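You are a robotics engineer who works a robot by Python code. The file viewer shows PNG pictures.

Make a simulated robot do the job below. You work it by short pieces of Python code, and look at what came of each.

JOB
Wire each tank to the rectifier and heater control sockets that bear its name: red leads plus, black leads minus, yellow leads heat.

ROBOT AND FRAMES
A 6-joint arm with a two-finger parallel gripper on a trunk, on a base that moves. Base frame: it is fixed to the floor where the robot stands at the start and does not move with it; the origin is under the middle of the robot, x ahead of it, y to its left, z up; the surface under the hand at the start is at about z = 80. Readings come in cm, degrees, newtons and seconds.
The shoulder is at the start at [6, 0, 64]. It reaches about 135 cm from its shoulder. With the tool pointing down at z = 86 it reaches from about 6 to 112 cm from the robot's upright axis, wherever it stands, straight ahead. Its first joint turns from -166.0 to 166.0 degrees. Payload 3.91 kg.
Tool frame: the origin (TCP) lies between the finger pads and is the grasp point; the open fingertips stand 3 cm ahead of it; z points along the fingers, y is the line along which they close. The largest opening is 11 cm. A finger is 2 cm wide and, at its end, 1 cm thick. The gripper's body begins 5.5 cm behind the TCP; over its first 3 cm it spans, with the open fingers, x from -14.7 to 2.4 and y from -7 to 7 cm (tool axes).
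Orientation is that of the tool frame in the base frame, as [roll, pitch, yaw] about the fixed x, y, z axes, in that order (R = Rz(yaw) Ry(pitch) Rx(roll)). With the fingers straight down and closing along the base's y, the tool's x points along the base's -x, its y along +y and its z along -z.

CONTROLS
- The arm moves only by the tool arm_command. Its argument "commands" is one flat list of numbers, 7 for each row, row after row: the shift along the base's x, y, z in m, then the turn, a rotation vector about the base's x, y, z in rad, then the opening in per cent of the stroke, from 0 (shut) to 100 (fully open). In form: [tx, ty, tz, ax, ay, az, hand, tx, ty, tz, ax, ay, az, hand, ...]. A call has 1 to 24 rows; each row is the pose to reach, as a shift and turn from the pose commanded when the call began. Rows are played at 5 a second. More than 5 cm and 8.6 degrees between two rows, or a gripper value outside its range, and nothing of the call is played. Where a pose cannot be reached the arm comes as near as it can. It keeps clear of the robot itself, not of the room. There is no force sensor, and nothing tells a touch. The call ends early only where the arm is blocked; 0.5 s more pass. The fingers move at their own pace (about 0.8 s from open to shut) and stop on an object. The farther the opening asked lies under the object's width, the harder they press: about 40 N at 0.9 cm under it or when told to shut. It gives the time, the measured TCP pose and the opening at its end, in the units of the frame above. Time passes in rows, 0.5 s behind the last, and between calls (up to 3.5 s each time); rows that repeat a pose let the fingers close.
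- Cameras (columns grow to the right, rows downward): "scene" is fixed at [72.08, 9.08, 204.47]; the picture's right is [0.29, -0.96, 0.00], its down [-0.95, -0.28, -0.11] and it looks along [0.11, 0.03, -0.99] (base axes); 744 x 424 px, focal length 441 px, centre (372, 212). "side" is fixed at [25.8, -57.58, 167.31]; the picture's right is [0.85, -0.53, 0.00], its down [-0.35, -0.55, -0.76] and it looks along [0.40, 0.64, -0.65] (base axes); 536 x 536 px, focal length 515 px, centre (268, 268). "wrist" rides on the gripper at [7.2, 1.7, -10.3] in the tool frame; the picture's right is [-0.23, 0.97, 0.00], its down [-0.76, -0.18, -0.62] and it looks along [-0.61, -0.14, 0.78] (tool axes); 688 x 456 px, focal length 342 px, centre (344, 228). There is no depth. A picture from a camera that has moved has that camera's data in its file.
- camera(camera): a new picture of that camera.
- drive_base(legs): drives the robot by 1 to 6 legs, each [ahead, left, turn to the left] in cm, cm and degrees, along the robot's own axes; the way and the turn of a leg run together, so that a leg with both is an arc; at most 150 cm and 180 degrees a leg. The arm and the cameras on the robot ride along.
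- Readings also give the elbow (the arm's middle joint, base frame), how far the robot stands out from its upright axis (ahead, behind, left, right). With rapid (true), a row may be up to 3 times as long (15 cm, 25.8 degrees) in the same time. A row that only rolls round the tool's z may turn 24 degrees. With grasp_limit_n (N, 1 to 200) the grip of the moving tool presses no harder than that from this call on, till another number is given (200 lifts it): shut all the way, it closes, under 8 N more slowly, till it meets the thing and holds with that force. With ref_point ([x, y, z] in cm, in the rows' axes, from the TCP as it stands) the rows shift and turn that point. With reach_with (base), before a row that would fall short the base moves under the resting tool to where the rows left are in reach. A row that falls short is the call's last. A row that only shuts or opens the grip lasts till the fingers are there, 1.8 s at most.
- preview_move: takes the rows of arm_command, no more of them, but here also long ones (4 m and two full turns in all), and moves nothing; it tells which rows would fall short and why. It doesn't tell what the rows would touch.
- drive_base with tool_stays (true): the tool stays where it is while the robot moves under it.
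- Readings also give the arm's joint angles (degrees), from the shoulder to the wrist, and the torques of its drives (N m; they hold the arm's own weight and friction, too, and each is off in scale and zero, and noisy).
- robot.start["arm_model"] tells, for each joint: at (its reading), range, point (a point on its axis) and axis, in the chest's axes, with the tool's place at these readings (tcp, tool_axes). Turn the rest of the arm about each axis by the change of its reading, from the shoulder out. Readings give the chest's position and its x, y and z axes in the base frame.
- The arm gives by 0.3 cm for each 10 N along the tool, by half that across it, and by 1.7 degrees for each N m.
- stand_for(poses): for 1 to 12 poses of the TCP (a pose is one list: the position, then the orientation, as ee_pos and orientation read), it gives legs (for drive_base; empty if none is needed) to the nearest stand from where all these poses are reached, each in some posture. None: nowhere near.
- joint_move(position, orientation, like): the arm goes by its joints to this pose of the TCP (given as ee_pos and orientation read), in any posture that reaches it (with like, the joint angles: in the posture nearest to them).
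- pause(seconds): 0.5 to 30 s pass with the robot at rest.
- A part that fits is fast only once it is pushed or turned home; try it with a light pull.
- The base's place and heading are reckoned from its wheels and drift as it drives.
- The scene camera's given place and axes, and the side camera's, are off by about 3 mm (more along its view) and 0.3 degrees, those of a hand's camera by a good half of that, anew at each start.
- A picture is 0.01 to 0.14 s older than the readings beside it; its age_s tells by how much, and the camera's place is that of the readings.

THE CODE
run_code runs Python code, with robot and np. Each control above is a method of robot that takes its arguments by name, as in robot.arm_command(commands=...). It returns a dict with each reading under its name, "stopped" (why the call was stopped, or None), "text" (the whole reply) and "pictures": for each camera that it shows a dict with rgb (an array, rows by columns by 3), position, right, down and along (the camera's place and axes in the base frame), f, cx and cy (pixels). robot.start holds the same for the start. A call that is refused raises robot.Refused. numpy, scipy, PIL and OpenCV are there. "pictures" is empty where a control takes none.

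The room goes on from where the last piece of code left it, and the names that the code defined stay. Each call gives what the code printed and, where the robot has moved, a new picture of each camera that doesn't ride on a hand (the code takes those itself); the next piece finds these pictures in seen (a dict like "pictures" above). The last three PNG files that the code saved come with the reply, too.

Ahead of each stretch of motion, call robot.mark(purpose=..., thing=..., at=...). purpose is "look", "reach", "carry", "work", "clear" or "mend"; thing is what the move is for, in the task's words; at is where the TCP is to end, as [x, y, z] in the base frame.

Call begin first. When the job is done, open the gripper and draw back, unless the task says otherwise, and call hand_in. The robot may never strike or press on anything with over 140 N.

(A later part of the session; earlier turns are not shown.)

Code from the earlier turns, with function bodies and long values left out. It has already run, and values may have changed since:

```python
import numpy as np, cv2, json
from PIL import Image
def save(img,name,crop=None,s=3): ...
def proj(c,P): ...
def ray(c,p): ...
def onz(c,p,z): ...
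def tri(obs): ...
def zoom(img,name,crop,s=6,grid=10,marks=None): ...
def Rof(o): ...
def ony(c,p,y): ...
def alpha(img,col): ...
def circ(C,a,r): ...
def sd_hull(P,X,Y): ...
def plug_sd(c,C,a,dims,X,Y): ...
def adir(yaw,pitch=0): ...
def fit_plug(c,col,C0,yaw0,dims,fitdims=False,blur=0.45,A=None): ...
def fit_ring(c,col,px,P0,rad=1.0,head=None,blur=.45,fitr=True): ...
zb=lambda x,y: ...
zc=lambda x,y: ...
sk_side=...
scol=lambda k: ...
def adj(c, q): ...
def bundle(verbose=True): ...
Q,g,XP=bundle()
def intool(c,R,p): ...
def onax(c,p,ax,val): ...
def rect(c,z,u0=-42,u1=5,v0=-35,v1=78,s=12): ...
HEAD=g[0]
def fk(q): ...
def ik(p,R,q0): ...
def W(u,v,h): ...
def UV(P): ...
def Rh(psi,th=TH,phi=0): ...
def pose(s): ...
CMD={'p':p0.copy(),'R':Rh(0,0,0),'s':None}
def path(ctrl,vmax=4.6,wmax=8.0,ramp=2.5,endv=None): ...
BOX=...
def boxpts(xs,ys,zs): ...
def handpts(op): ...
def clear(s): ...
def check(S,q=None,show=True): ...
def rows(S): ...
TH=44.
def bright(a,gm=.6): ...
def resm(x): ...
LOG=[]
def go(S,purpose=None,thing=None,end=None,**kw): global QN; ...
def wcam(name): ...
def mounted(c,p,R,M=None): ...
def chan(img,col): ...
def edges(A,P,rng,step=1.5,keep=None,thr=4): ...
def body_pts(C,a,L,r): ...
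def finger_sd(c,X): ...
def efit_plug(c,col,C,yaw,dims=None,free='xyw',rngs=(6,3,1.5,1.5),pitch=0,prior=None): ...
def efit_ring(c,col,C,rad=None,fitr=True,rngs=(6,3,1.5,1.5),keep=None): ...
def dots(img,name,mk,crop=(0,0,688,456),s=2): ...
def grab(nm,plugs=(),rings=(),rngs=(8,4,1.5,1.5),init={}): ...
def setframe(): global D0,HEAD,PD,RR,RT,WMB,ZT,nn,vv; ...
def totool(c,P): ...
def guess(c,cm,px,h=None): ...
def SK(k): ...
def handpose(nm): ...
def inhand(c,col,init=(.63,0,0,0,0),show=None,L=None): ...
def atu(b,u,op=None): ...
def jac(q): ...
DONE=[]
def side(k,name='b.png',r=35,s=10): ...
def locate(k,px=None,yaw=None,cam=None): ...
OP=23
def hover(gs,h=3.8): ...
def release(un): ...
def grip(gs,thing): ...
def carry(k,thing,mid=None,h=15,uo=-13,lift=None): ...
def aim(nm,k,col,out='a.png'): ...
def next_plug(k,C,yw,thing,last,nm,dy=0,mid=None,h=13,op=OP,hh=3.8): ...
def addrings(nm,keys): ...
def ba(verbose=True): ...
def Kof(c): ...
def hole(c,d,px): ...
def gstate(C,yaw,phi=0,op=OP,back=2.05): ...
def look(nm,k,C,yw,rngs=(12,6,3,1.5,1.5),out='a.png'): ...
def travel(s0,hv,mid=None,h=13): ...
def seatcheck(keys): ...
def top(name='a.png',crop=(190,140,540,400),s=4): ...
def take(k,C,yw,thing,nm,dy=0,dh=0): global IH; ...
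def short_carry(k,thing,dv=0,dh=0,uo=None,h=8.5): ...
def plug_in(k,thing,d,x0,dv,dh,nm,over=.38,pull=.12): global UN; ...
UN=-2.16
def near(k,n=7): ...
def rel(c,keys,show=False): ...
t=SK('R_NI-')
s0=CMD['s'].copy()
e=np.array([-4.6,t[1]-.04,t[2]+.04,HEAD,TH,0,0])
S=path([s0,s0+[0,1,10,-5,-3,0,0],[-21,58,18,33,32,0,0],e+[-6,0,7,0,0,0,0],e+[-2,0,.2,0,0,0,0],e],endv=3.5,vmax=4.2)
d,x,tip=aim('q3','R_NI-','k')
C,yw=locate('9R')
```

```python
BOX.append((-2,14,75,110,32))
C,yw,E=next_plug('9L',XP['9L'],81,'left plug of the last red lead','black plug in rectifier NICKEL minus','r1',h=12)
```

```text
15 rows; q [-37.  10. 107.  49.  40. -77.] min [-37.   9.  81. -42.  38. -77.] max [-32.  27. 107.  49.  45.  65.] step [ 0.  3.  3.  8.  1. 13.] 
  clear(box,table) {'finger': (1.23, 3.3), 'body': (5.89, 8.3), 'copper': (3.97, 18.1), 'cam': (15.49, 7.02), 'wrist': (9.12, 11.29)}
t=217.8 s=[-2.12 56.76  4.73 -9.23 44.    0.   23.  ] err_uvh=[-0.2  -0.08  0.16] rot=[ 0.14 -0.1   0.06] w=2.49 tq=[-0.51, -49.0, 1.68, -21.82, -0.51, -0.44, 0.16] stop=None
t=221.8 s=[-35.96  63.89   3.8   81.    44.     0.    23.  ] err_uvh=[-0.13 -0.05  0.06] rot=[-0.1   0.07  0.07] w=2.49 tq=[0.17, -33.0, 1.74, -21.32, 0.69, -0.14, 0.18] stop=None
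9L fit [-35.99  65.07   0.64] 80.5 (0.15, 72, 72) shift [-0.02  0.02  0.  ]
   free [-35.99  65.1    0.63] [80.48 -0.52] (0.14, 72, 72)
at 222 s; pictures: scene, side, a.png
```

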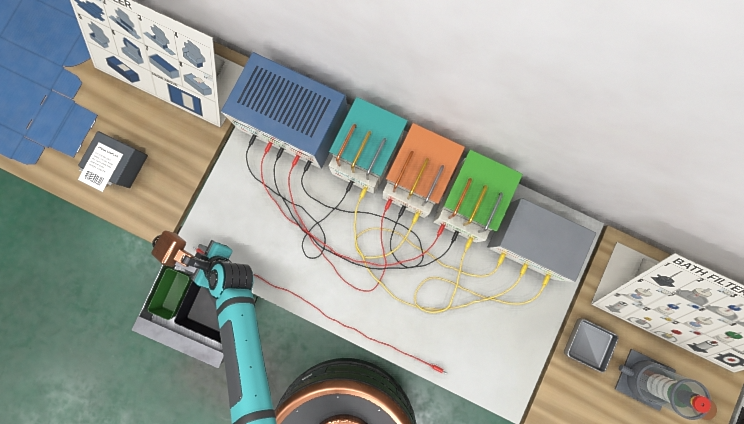

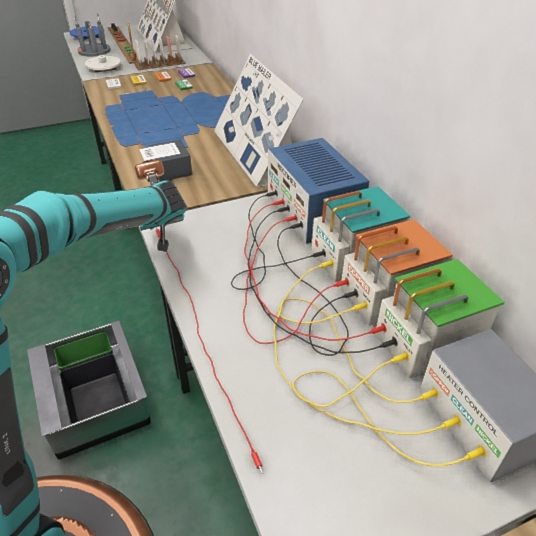

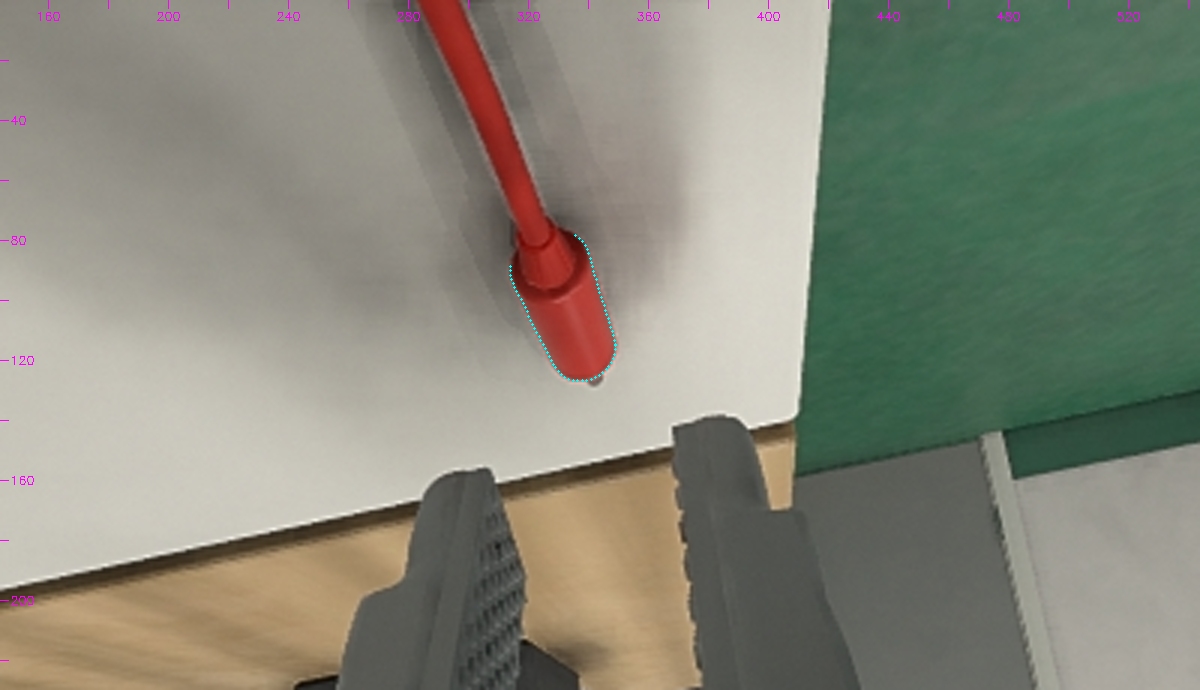

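```python
take('9L',C+adir(yw)*.1,yw,'left plug of the last red lead','r2',dh=-.02)
t=SK('R_CL+');s0=CMD['s'].copy();e=np.array([-4.6,t[1]-.05,t[2]+.08,HEAD,TH,0,0])
S=path([s0,s0+[1.5,.5,6,-5,-2,0,0],[-23,68,11,33,34,0,0],e+[-6,0,3,0,0,0,0],e+[-2,0,0,0,0,0,0],e],endv=3.5,vmax=3.6);check(S)
go(S,'carry','red lead to rectifier CLEAN plus',end=atu(e,-2))
d,x,tip=aim('r3','R_CL+','r')
```

```text
5 rows; q [-37.  12. 109.  52.  37. -80.] min [-37.  10. 107.  49.  37. -80.] max [-37.  12. 109.  52.  40. -77.] step [0. 1. 1. 1. 1. 1.] 
  clear(box,table) {'finger': (32.99, 0.12), 'body': (30.41, 5.12), 'copper': (30.65, 14.92), 'cam': (36.15, 3.84), 'wrist': (29.6, 8.11)}
t=223.5 s=[-35.99  64.51   0.62  80.54  44.     0.     0.  ] err_uvh=[-0.02 -0.08  0.11] rot=[-0.2   0.22  0.07] w=1.04 tq=[-0.61, -34.09, 1.3, -20.84, 0.75, -0.17, 0.16] stop=None
in hand [ 0.61  0.01  0.01 -0.42  0.14] tip(a,y,up) [ 3.49 -0.01  0.02] n 46 rms 0.2870491519137666
16 rows; q [-39.  35.  69. -41.  51.  67.] min [-41.  11.  69. -42.  33. -79.] max [-37.  35. 109.  52.  51.  68.] step [ 1.  3.  4. 10.  3. 15.] 
  clear(box,table) {'finger': (3.16, 0.98), 'body': (5.93, 6.02), 'copper': (1.95, 15.77), 'cam': (15.67, 4.78), 'wrist': (9.9, 9.04)}
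t=227.2 s=[-4.6  69.14  4.71 -9.23 44.    0.    0.  ] err_uvh=[-0.06 -0.2   0.01] rot=[-0.22 -0.1   0.22] w=1.04 tq=[-0.14, -54.26, 1.5, -22.38, -0.66, -0.38, 0.15] stop=None
rel [-0.05  0.01 -0.08 -0.08 -0.02  0.25] [('R_NI+', 50), ('R_NI-', 32), ('R_CO+', 32), ('R_CO-', 24)] rms 0.11 K [-4.65 69.15  4.63]
in hand [ 0.62  0.   -0.03 -0.37  0.74] tip(a,y,up) [ 3.5  -0.01  0.  ] n 41 rms 0.32813708855112195
socket [-0.   69.19  4.63] K offset [-0.04  0.  ] tip offset [-0.05  0.01]
at 227 s; pictures: scene, side, c.png, a.png
```

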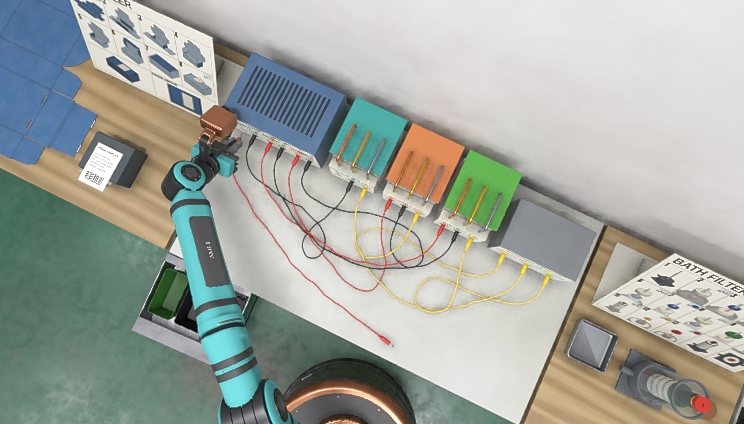

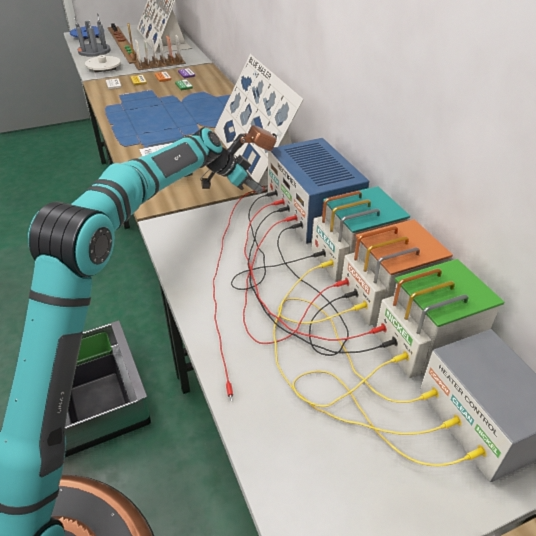

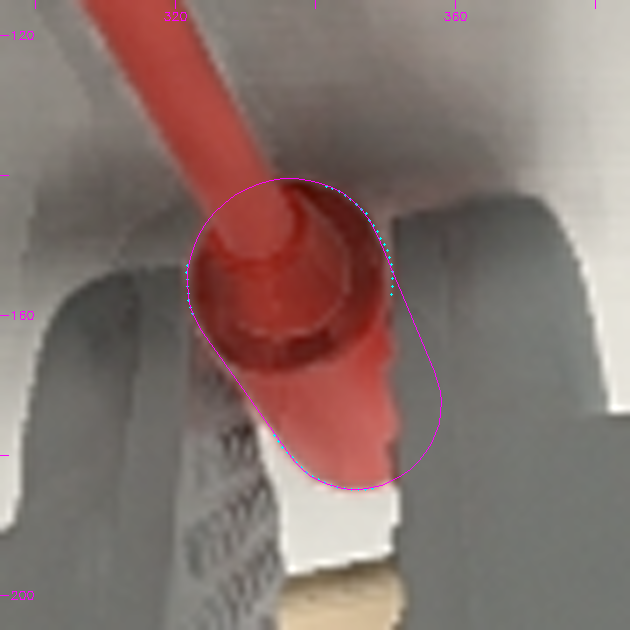

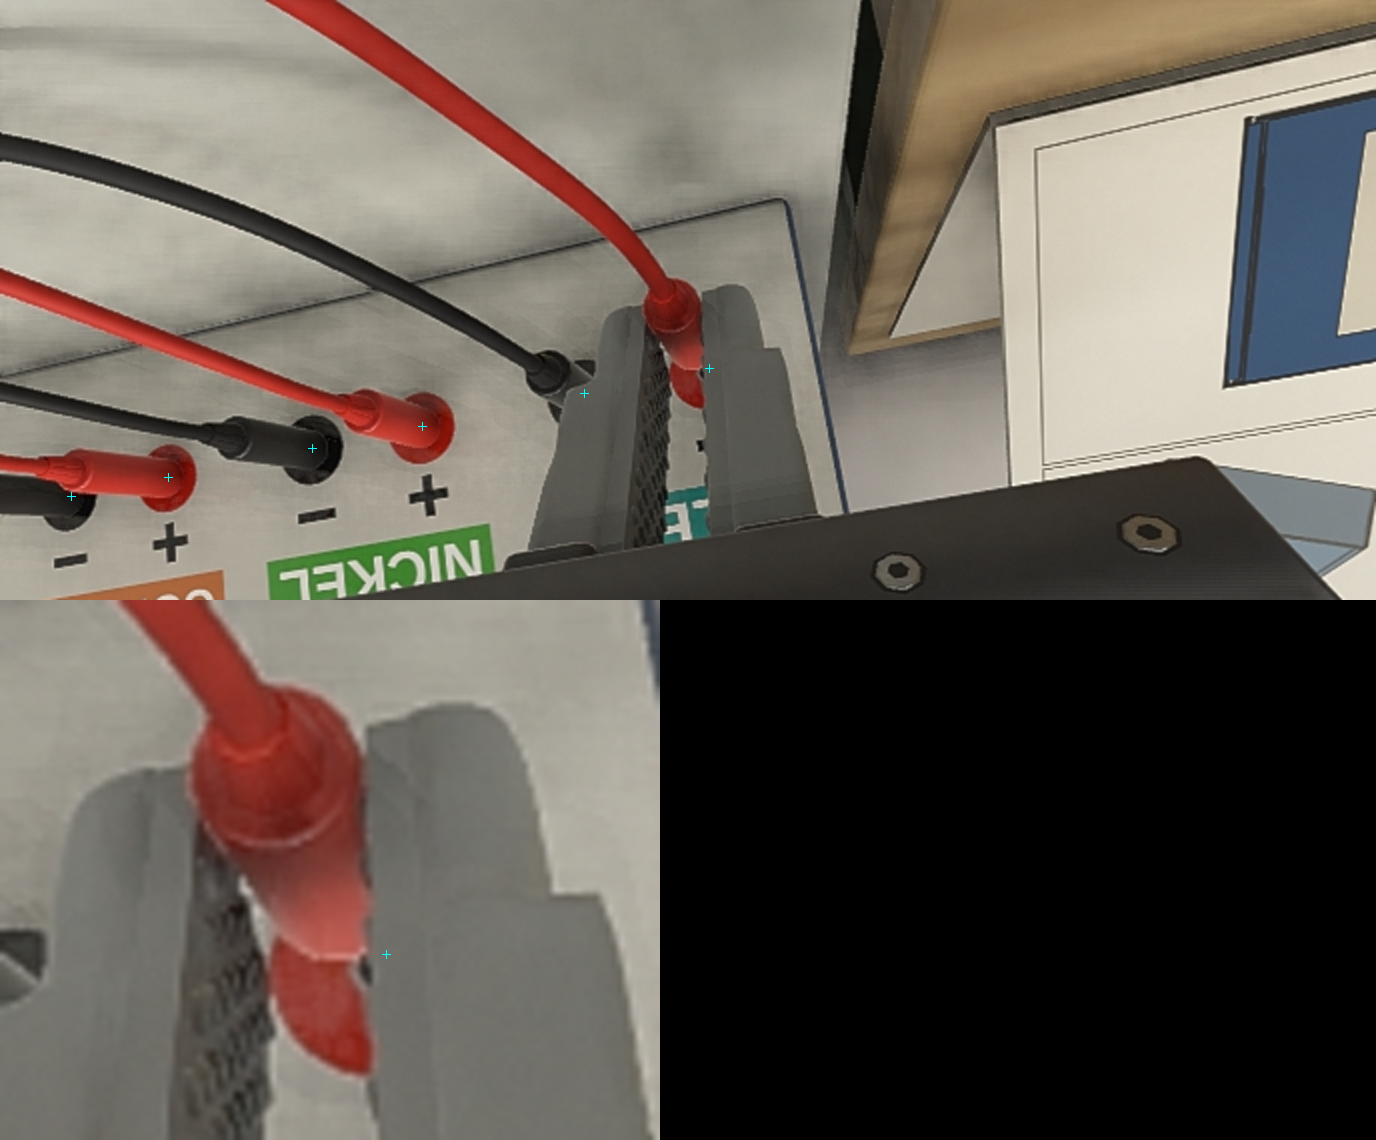

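```python
ok=plug_in('R_CL+','red plug in rectifier CLEAN plus',d,.75,.02,.03,'r4')
top()
sc=robot.camera(camera='scene')['pictures']['scene']['rgb'];A=alpha(sc,'r');m=cv2.morphologyEx((A>.5).astype('u1'),cv2.MORPH_OPEN,np.ones((3,3),'u1'));m[:310]=0;m[:,:340]=0;m[:,450:]=0;m[360:]=0
yy,xx=np.nonzero(m);print(xx.mean(),yy.mean());C,yw=locate('9R',(xx.mean()+.5,yy.mean()+.5),-110)
```

```text
t=229.2 s=[-1.7  69.16  4.74 -9.23 44.    0.    0.  ] err_uvh=[-0.37 -0.09  0.14] rot=[-0.07  0.4   0.06] w=1.04 tq=[6.64, -54.39, 1.77, -24.37, -2.12, -1.7, 0.23] stop=None
rel [-0.41  0.02 -0.1  -0.14  0.09 -0.17] [('R_CL-', 32), ('R_NI+', 57), ('R_NI-', 37), ('R_CO+', 36)] rms 0.11 K [-2.11 69.19  4.65]
seated K -2.11 expected -2.13 force 14.7
t=229.8 s=[-2.23 69.16  4.74 -9.23 44.    0.    0.  ] err_uvh=[ 0.14 -0.11  0.12] rot=[0.07 0.1  0.09] w=1.04 tq=[1.54, -55.92, 1.68, -22.87, -0.92, -0.22, 0.12] stop=None
rel [ 0.1   0.02 -0.1   0.04 -0.01  0.01] [('R_CL-', 33), ('R_NI+', 57), ('R_NI-', 38), ('R_CO+', 37), ('R_CO-', 6)] rms 0.12 K [-2.13 69.18  4.64]
after pull K -2.13 force 0.7 HOLDS
380.6666666666667 337.0208333333333
9R was [-36.01  -8.06   0.57] -99.3 now [-35.22   9.2    0.57] -112.5 0.06
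at 230 s; pictures: scene, side, b.png, a.png
```

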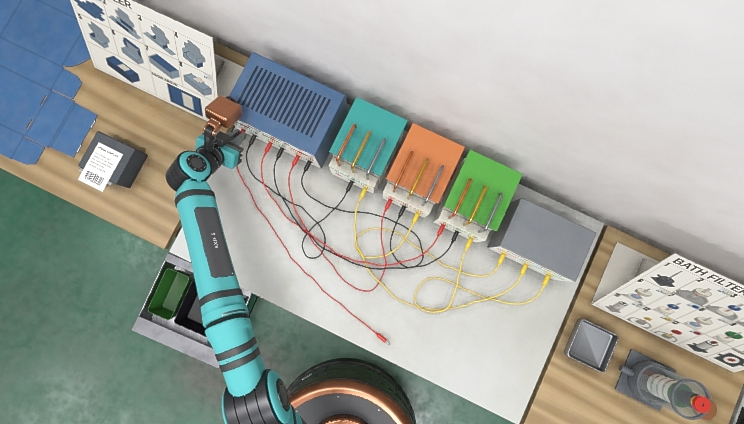

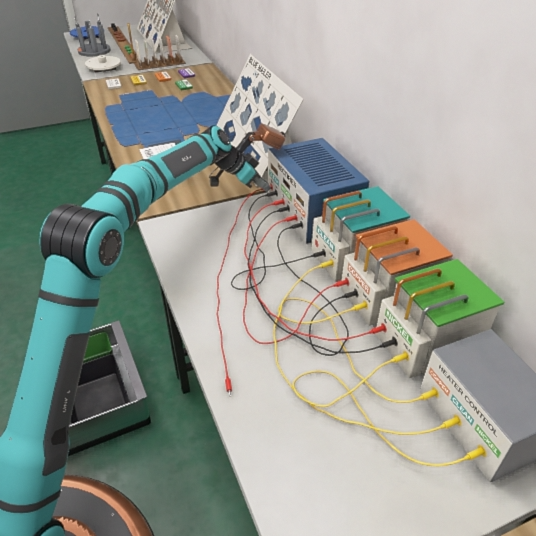

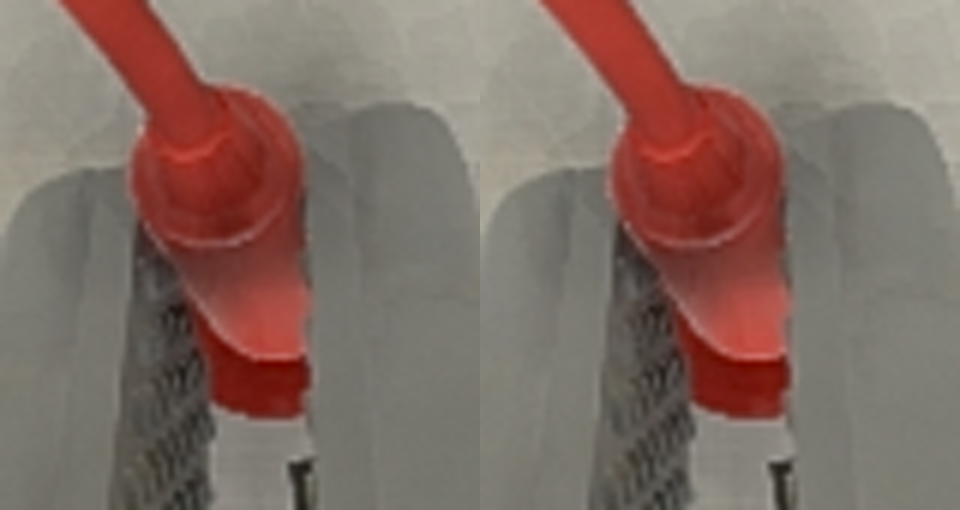

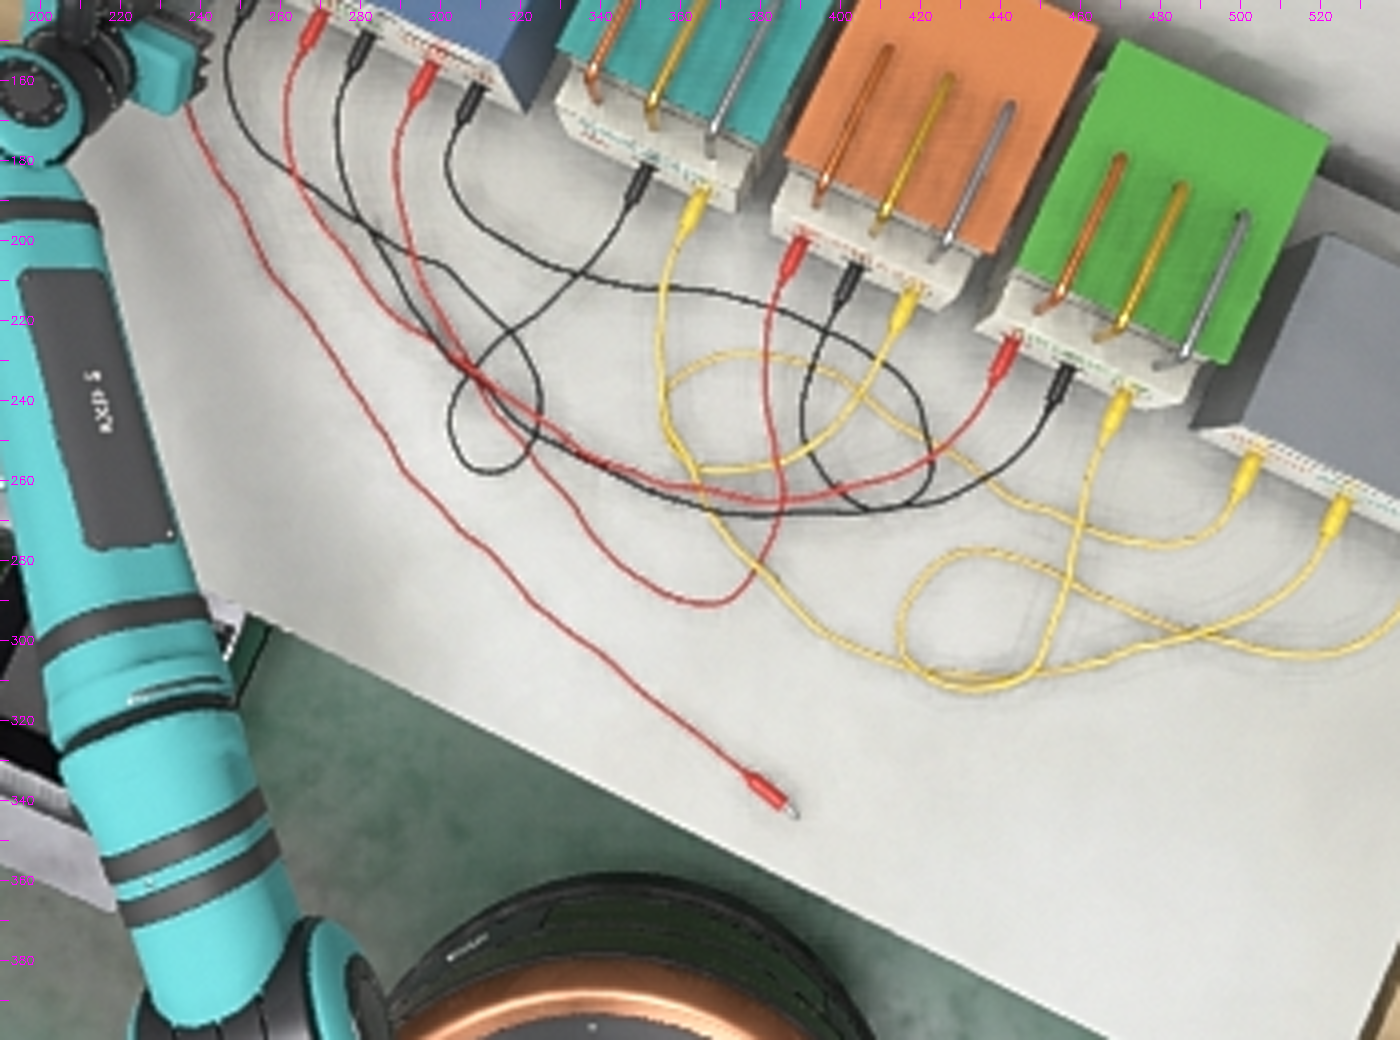

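```python
s=CMD['s'].copy();s[0]-=.1
r=go([s],'work','red plug in rectifier CLEAN plus: light pull')
c=wcam('r9');d=rel(c,near('R_CL+',8))
for s_,r_ in LOG[-5:]: print(s_,r_['joint torques'])
```

```text
t=230.2 s=[-2.33 69.16  4.74 -9.23 44.    0.    0.  ] err_uvh=[ 0.23 -0.11  0.1 ] rot=[ 0.14 -0.1   0.26] w=1.04 tq=[-1.3, -56.72, 1.19, -21.07, -0.16, 0.52, 0.17] stop=None
rel [ 0.21  0.01 -0.1   0.08 -0.03  0.05] [('R_CL-', 33), ('R_NI+', 57), ('R_NI-', 38), ('R_CO+', 30)] rms 0.12 K [-2.12 69.17  4.64]
[-35.99  64.51   0.62  80.54  44.     0.     0.  ] [-0.61, -34.09, 1.3, -20.84, 0.75, -0.17, 0.16]
[-4.6  69.14  4.71 -9.23 44.    0.    0.  ] [-0.14, -54.26, 1.5, -22.38, -0.66, -0.38, 0.15]
[-1.7  69.16  4.74 -9.23 44.    0.    0.  ] [6.64, -54.39, 1.77, -24.37, -2.12, -1.7, 0.23]
[-2.23 69.16  4.74 -9.23 44.    0.    0.  ] [1.54, -55.92, 1.68, -22.87, -0.92, -0.22, 0.12]
[-2.33 69.16  4.74 -9.23 44.    0.    0.  ] [-1.3, -56.72, 1.19, -21.07, -0.16, 0.52, 0.17]
at 230 s; pictures: scene, side
```

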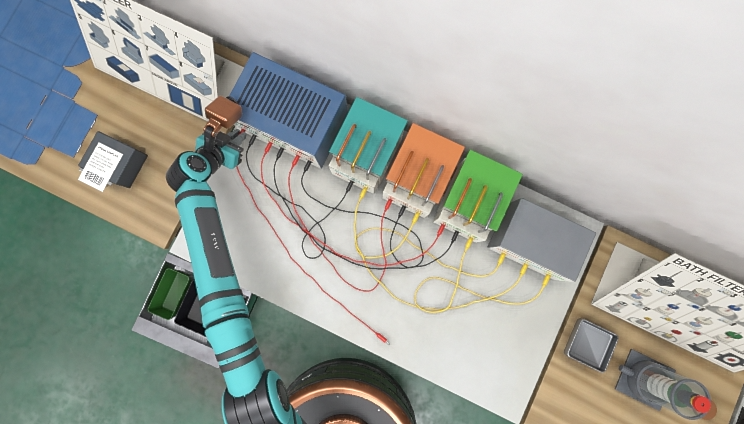

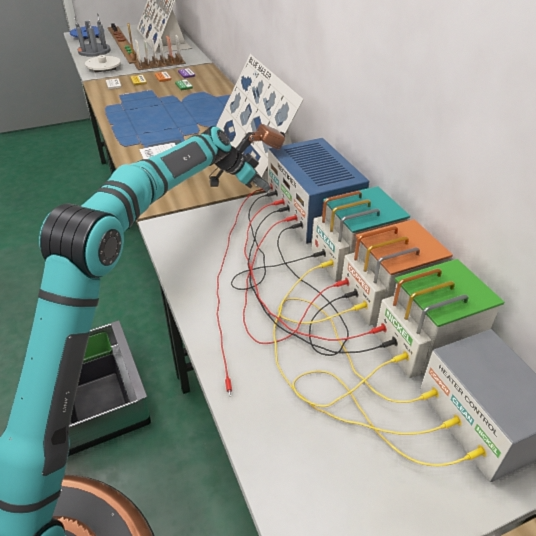

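```python
print(C,yw,UV(C))
C2,yw2=locate('9R',[384,339],yw)[:2]
print(C2,yw2,UV(C2))
```

```text
[53.06  0.7  80.43] -112.46694885906852 [-35.22   9.2    0.57]
9R was [-36.01  -8.06   0.57] -99.3 now [-35.22   9.2    0.57] -112.6 0.06
[53.06  0.7  80.43] -112.60151735414068 [-35.22   9.2    0.57]
at 230 s; pictures: none, as the robot has not moved
```

```python
C,yw,E=next_plug('9R',C2,yw2,'free plug of the CLEAN red lead','red plug in rectifier CLEAN plus','s1',h=15)
print(UV(C),yw)
```

```text
18 rows; q [-17.   1. 118. -33.  92. 137.] min [-38.   1.  66. -40.  51.  64.] max [-17.  36. 118. -33.  94. 137.] step [3. 3. 4. 1. 5. 5.] 
  clear(box,table) {'finger': (1.13, 3.3), 'body': (3.82, 8.3), 'copper': (2.14, 18.1), 'cam': (13.65, 7.02), 'wrist': (8.02, 11.29)}
t=231.2 s=[-2.03 69.16  4.74 -9.23 44.    0.   23.  ] err_uvh=[-0.1  -0.19  0.07] rot=[-0.07  0.1  -0.14] w=2.52 tq=[-0.18, -56.56, 1.36, -22.06, -0.72, -0.53, 0.23] stop=None
t=235.5 s=[ -34.95   10.34    3.8  -112.6    44.      0.     23.  ] err_uvh=[ 0.01 -0.01  0.02] rot=[ 0.08 -0.09  0.07] w=2.52 tq=[0.68, -22.59, 1.45, -19.8, -0.63, 0.69, 0.17] stop=None
9R fit [-35.25   9.28   0.64] -112.3 (0.22, 74, 74) shift [-0.03  0.08  0.  ]
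   free [-35.23   9.31   0.68] [-112.57   -1.53] (0.13, 72, 72)
[-35.25   9.28   0.64] -112.25642516973059
at 235 s; pictures: scene, side, a.png
```

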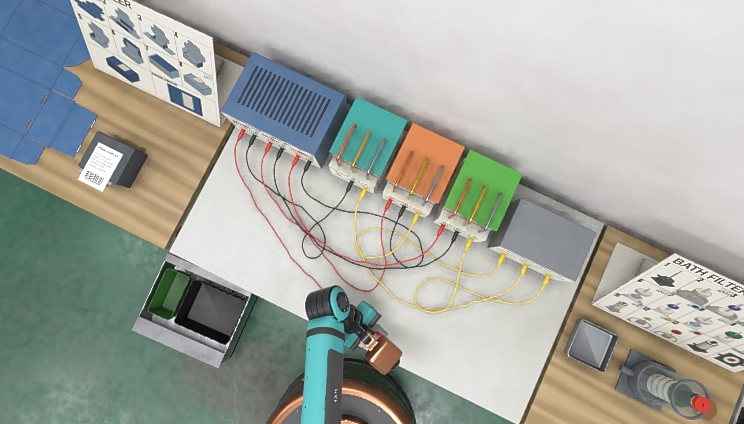

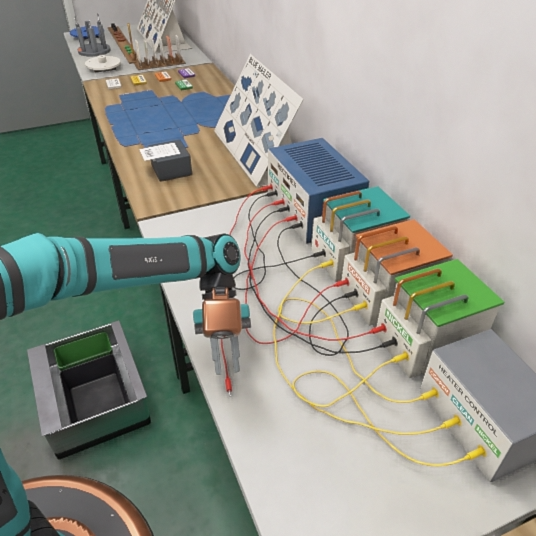

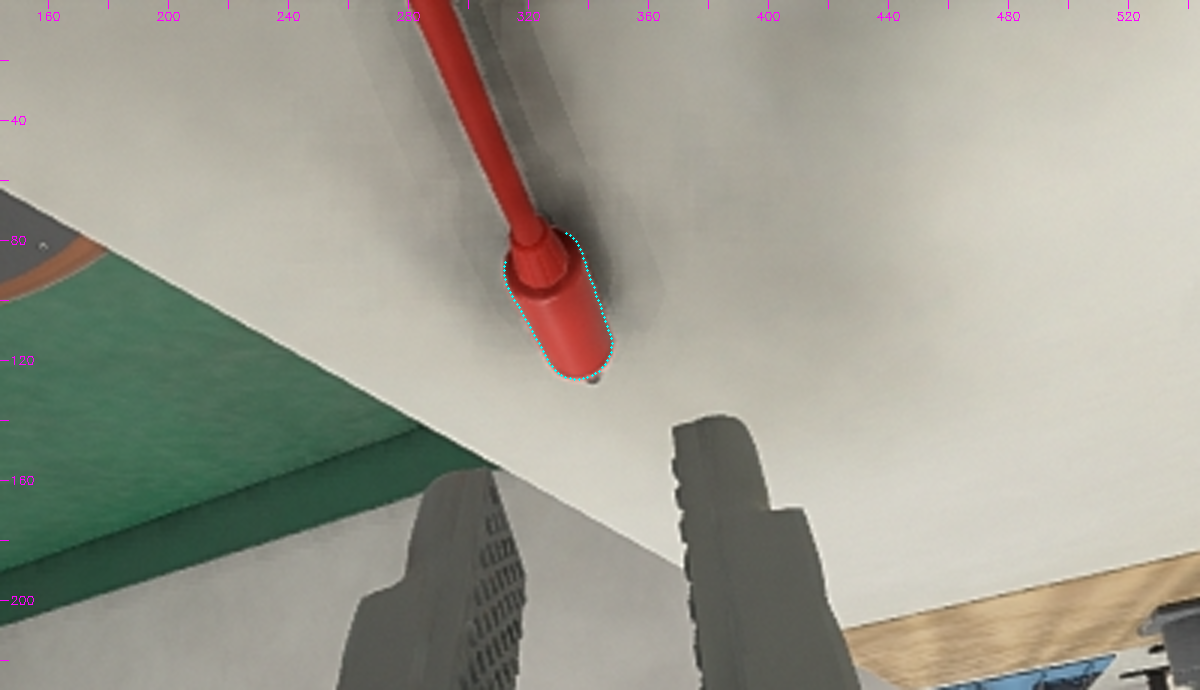

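```python
take('9R',C+adir(yw)*.15,yw,'free plug of the CLEAN red lead','s2',dh=-.03)
print(SK('T_CL+'))
```

```text
5 rows; q [-16.   2. 120. -33.  89. 139.] min [-17.   1. 118. -33.  89. 137.] max [-16.   2. 120. -32.  92. 139.] step [0. 1. 1. 0. 2. 1.] 
  clear(box,table) {'finger': (30.96, 0.11), 'body': (27.26, 5.11), 'copper': (30.52, 14.91), 'cam': (28.2, 3.83), 'wrist': (25.89, 8.1)}
t=237.1 s=[ -35.13    9.79    0.61 -112.26   44.      0.      0.  ] err_uvh=[-0.01 -0.09  0.12] rot=[-0.08  0.09  0.19] w=1.06 tq=[-0.66, -23.53, 1.79, -19.05, -0.63, 0.89, 0.14] stop=None
in hand [ 0.6   0.02 -0.01 -0.27 -0.2 ] tip(a,y,up) [ 3.48  0.   -0.02] n 46 rms 0.2561004484325337
[ 0.01 39.44  4.63]
at 237 s; pictures: scene, side, c.png
```

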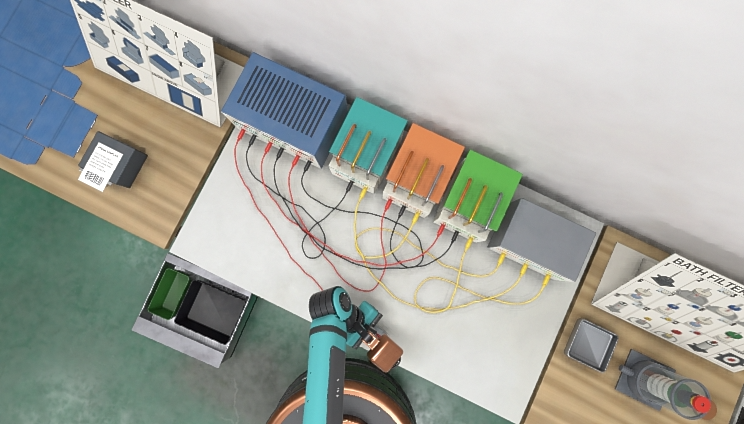

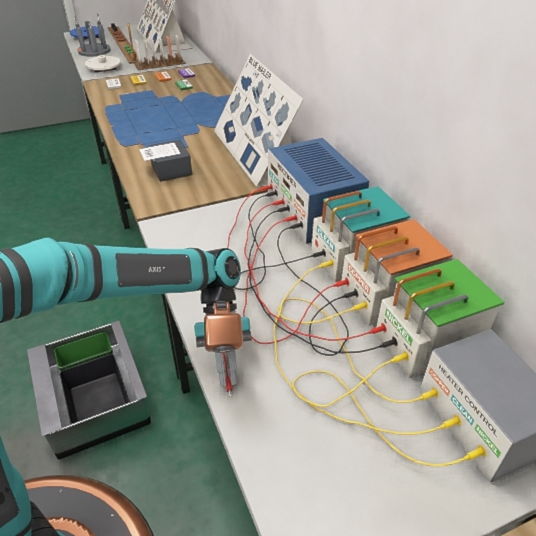

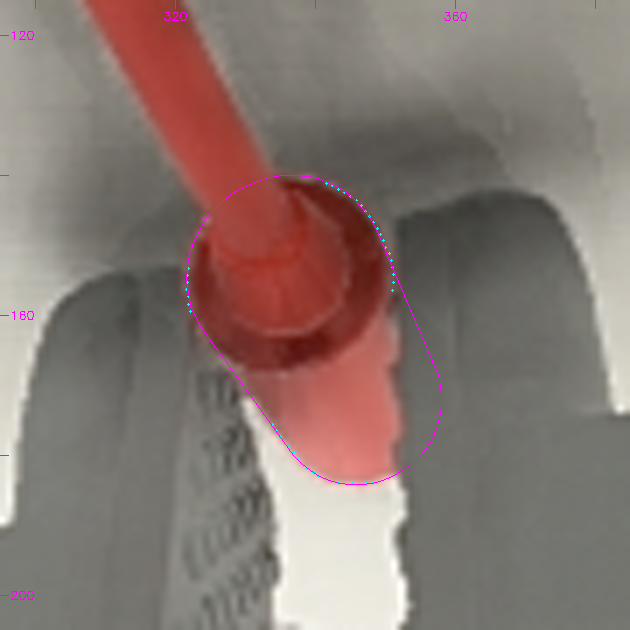

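```python
DV=.03
r=carry('T_CL+','red lead to CLEAN tank plus',lift=[1,0,7,5,-2,0,0],mid=[[-18,24,15,-50,32,0,0]])
d,x,tip=aim('s3','T_CL+','r')
```

```text
17 rows; q [-23.  16.  98. -42.  34.  61.] min [-25.  -0.  98. -42.  34.  61.] max [-16.  16. 120. -33.  89. 139.] step [1. 3. 3. 2. 7. 7.] 
  clear(box,table) {'finger': (3.16, 1.26), 'body': (7.92, 6.3), 'copper': (2.94, 16.04), 'cam': (17.45, 5.08), 'wrist': (11.7, 9.33)}
t=241.0 s=[-4.6  39.47  4.63 -9.23 44.    0.    0.  ] err_uvh=[-0.14 -0.1   0.07] rot=[-0.14  0.1  -0.21] w=1.06 tq=[-0.14, -38.71, 1.28, -22.28, -0.45, -0.58, 0.24] stop=None
rel [-0.16  0.02  0.01 -0.06 -0.16 -0.13] [('T_CL-', 11), ('T_CLh', 50), ('R_CO-', 62), ('R_CO+', 61), ('T_CO+', 46), ('T_CO-', 23)] rms 0.17 K [-4.76 39.49  4.64]
in hand [ 0.61  0.01 -0.02 -0.75 -1.01] tip(a,y,up) [ 3.5  -0.03 -0.08] n 39 rms 0.3465838217861275
socket [ 0.01 39.44  4.63] K offset [0.05 0.01] tip offset [ 0.02 -0.07]
at 241 s; pictures: scene, side, a.png
```

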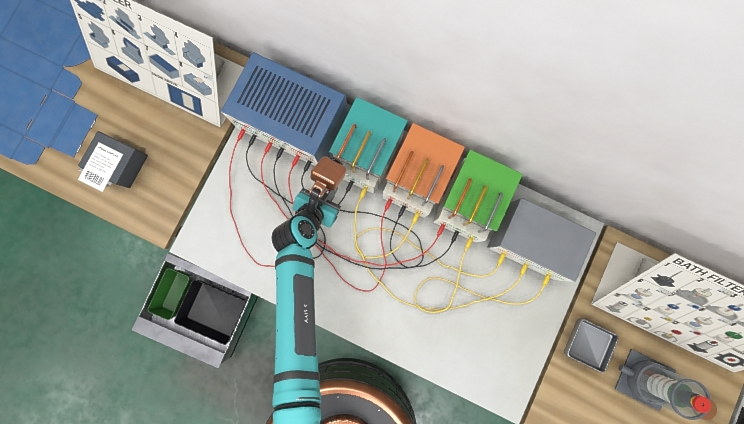

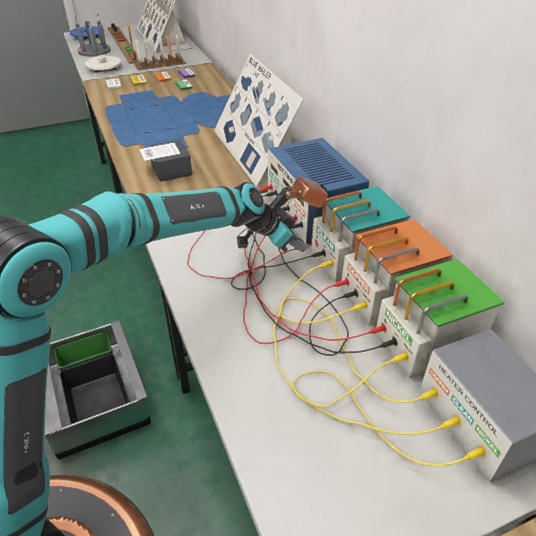

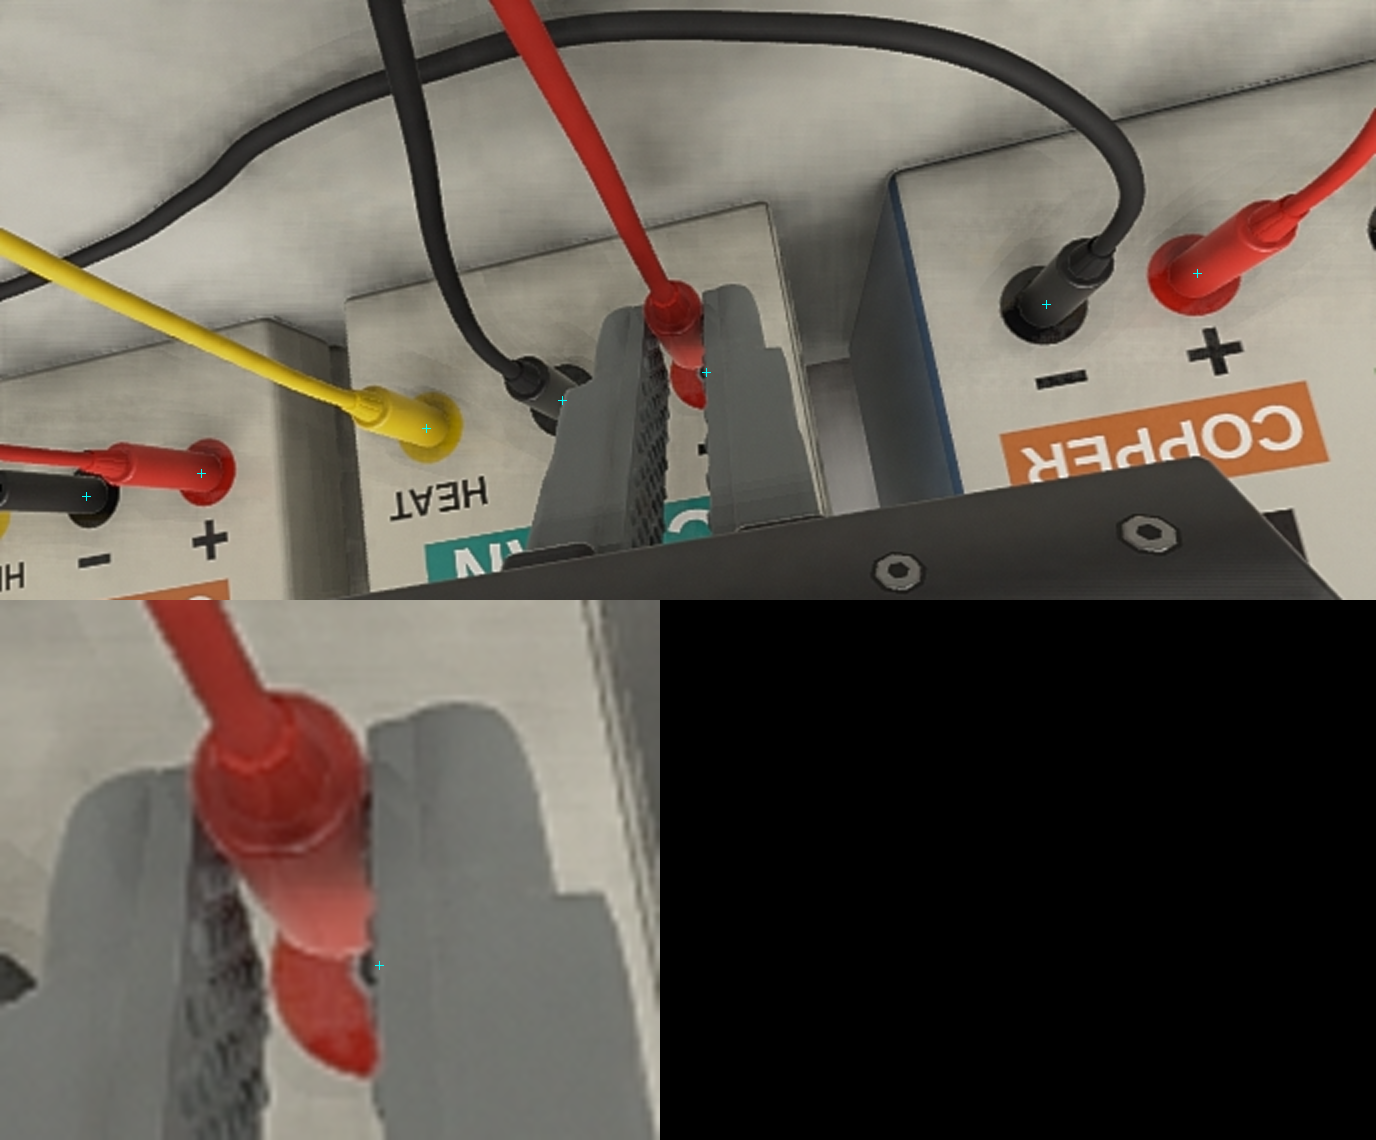

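```python
ok=plug_in('T_CL+','red plug in CLEAN tank plus',d,.77,-.03,.04,'s4',pull=.18)
print(ok)
```

```text
t=242.8 s=[-1.61 39.44  4.67 -9.23 44.    0.    0.  ] err_uvh=[-0.47  0.08  0.15] rot=[-0.14  0.6  -0.21] w=1.06 tq=[5.48, -38.09, 1.26, -26.65, -1.71, -1.98, 0.29] stop=None
rel [-0.58  0.06  0.07 -0.12  0.04 -0.2 ] [('T_CL-', 43), ('T_CLh', 57), ('R_CO-', 74), ('R_CO+', 66), ('T_CO+', 53)] rms 0.2 K [-2.19 39.5   4.74]
seated K -2.19 expected -2.15 force 14.9
t=243.6 s=[-2.37 39.44  4.67 -9.23 44.    0.    0.  ] err_uvh=[ 0.1  -0.04  0.08] rot=[ 0.07 -0.4   0.2 ] w=1.06 tq=[-0.67, -40.34, 1.29, -17.54, 0.32, 1.09, 0.2] stop=None
rel [ 0.17  0.02  0.02  0.08 -0.71  0.15] [('T_CL-', 44), ('T_CLh', 57), ('R_CO-', 73), ('R_CO+', 65), ('T_CO+', 41), ('T_CO-', 6)] rms 0.18 K [-2.2  39.47  4.69]
after pull K -2.2 force -17.0 HOLDS
True
at 244 s; pictures: scene, side, b.png
```

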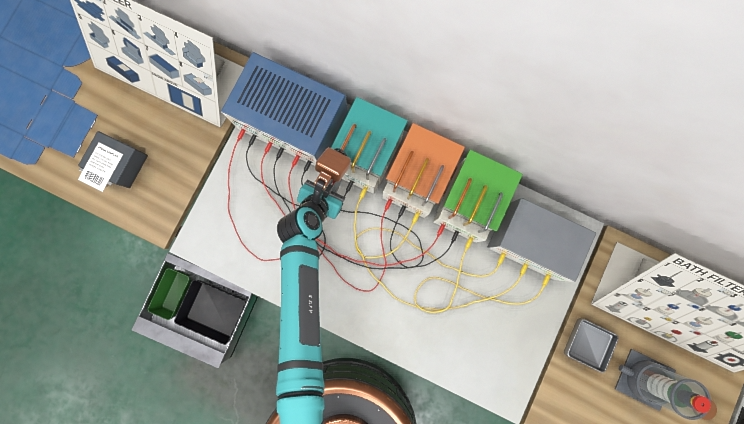

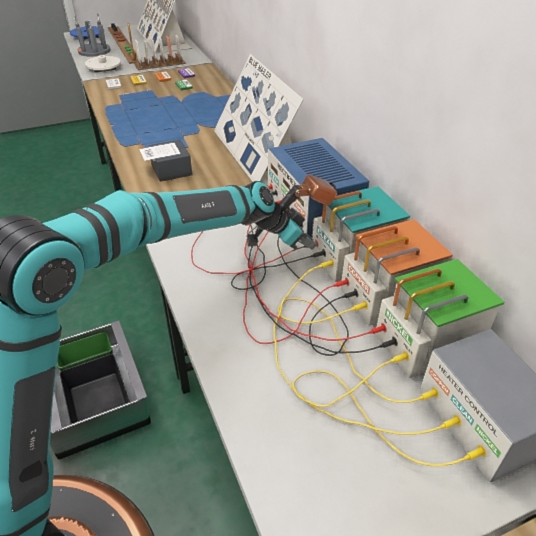

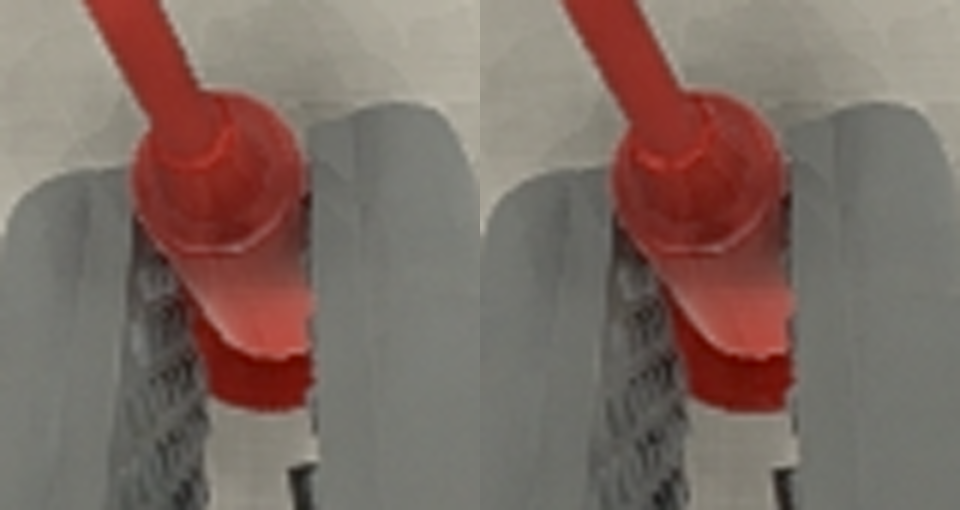

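```python
R1=release(UN);s0=R1[-1]
up=s0+[-2.5,0,5,0,-3,0,0]
e=np.array([-27,42,28,HEAD,30,0,100.])
m=np.array([-13,40.5,20,HEAD,35,0,50.])
S=path([s0,up,m,e]);S=np.array(S)
S[:,6]=np.where(S[:,2]<10,OP,np.clip(OP+(S[:,2]-10)/(28-10)*(100-OP),OP,100));S[-1,6]=100
print(S.round(1));check(S)
go(R1,'clear','red plug in CLEAN tank plus')
r=go(S,'clear','hand away from the wired bench')
print(len(DONE),sorted(DONE))
```

```text
[[ -2.7  39.5   5.7  -9.2  43.4   0.   23. ]
 [ -4.5  39.6   8.5  -9.2  41.7   0.   23. ]
 [ -7.3  39.8  12.   -9.2  39.7   0.   31.5]
 [-10.2  40.2  15.2  -9.2  37.8   0.   45.3]
 [-13.4  40.5  18.2  -9.2  35.9   0.   58.2]
 [-16.8  40.9  21.1  -9.2  34.2   0.   70.4]
 [-20.3  41.3  23.7  -9.2  32.6   0.   81.7]
 [-24.   41.7  26.2  -9.2  31.1   0.   92.2]
 [-26.2  41.9  27.6  -9.2  30.3   0.   98.1]
 [-27.   42.   28.   -9.2  30.    0.  100. ]]
10 rows; q [-34.   0.  89. -22.  69.  47.] min [-34.   0.  89. -41.  34.  46.] max [-22.  17.  96. -22.  69.  59.] step [2. 2. 1. 4. 5. 4.] 
  clear(box,table) {'finger': (1.2, 5.17), 'body': (5.89, 10.24), 'copper': (2.22, 19.94), 'cam': (15.45, 9.04), 'wrist': (9.89, 13.28)}
t=244.4 s=[-2.11 39.44  4.67 -9.23 44.    0.   23.  ] err_uvh=[-0.18 -0.06  0.04] rot=[-0.22 -0.    0.12] w=2.57 tq=[-0.2, -39.5, 1.95, -21.58, -0.42, -0.52, 0.15] stop=None
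t=246.9 s=[-27.    42.    28.    -9.23  30.     0.   100.  ] err_uvh=[ 0.08 -0.11 -0.04] rot=[-0.26 -0.3  -0.03] w=10.81 tq=[-1.09, -25.0, 1.5, -22.19, -0.43, -0.49, 0.14] stop=None
18 ['H_CLh', 'H_COh', 'H_NIh', 'R_CL+', 'R_CL-', 'R_CO+', 'R_CO-', 'R_NI+', 'R_NI-', 'T_CL+', 'T_CL-', 'T_CLh', 'T_CO+', 'T_CO-', 'T_COh', 'T_NI+', 'T_NI-', 'T_NIh']
at 247 s; pictures: scene, side
```

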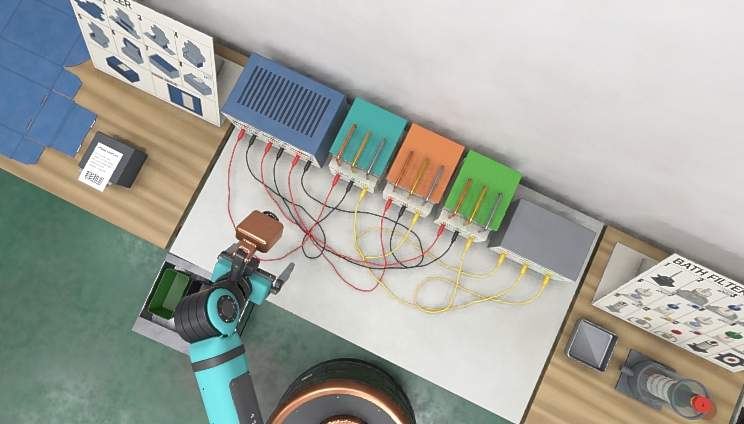

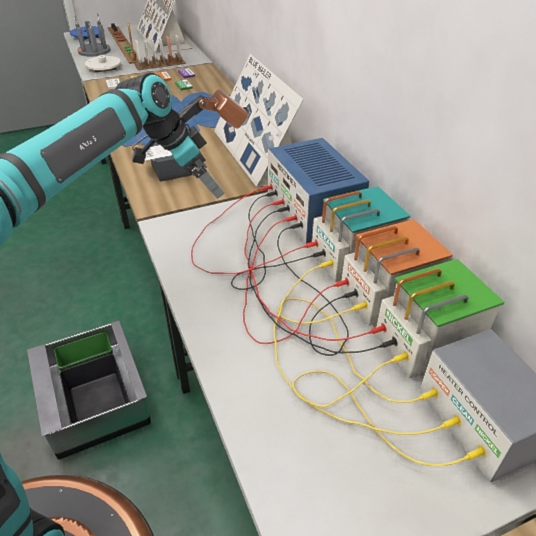

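```python
keys=sorted(sk_side,key=lambda k:-SK(k)[1]);print(keys)
seatcheck(keys)
im=Image.open('b.png');print(im.size)
A=np.array(im);h=A.shape[0]//2
Image.fromarray(np.hstack([A[:h],A[h:]])).resize((1944,810),Image.LANCZOS).save('b.png')
def avg(cam,n=6): return np.mean([robot.camera(camera=cam)['pictures'][cam]['rgb'].astype(float) for _ in range(n)],0).astype('u1')
sc=avg('scene');sd=avg('side')
Image.fromarray(sc[100:340,200:600]).resize((1800,1080),Image.LANCZOS).save('a.png')
Image.fromarray(sd[150:490,180:530]).resize((1400,1360),Image.LANCZOS).save('c.png')
```

```text
['R_CL+', 'R_CL-', 'R_NI+', 'R_NI-', 'R_CO+', 'R_CO-', 'T_CL+', 'T_CL-', 'T_CLh', 'T_CO+', 'T_CO-', 'T_COh', 'T_NI+', 'T_NI-', 'T_NIh', 'H_COh', 'H_CLh', 'H_NIh']
(1296, 2160)
at 247 s; pictures: b.png, a.png, c.png
```

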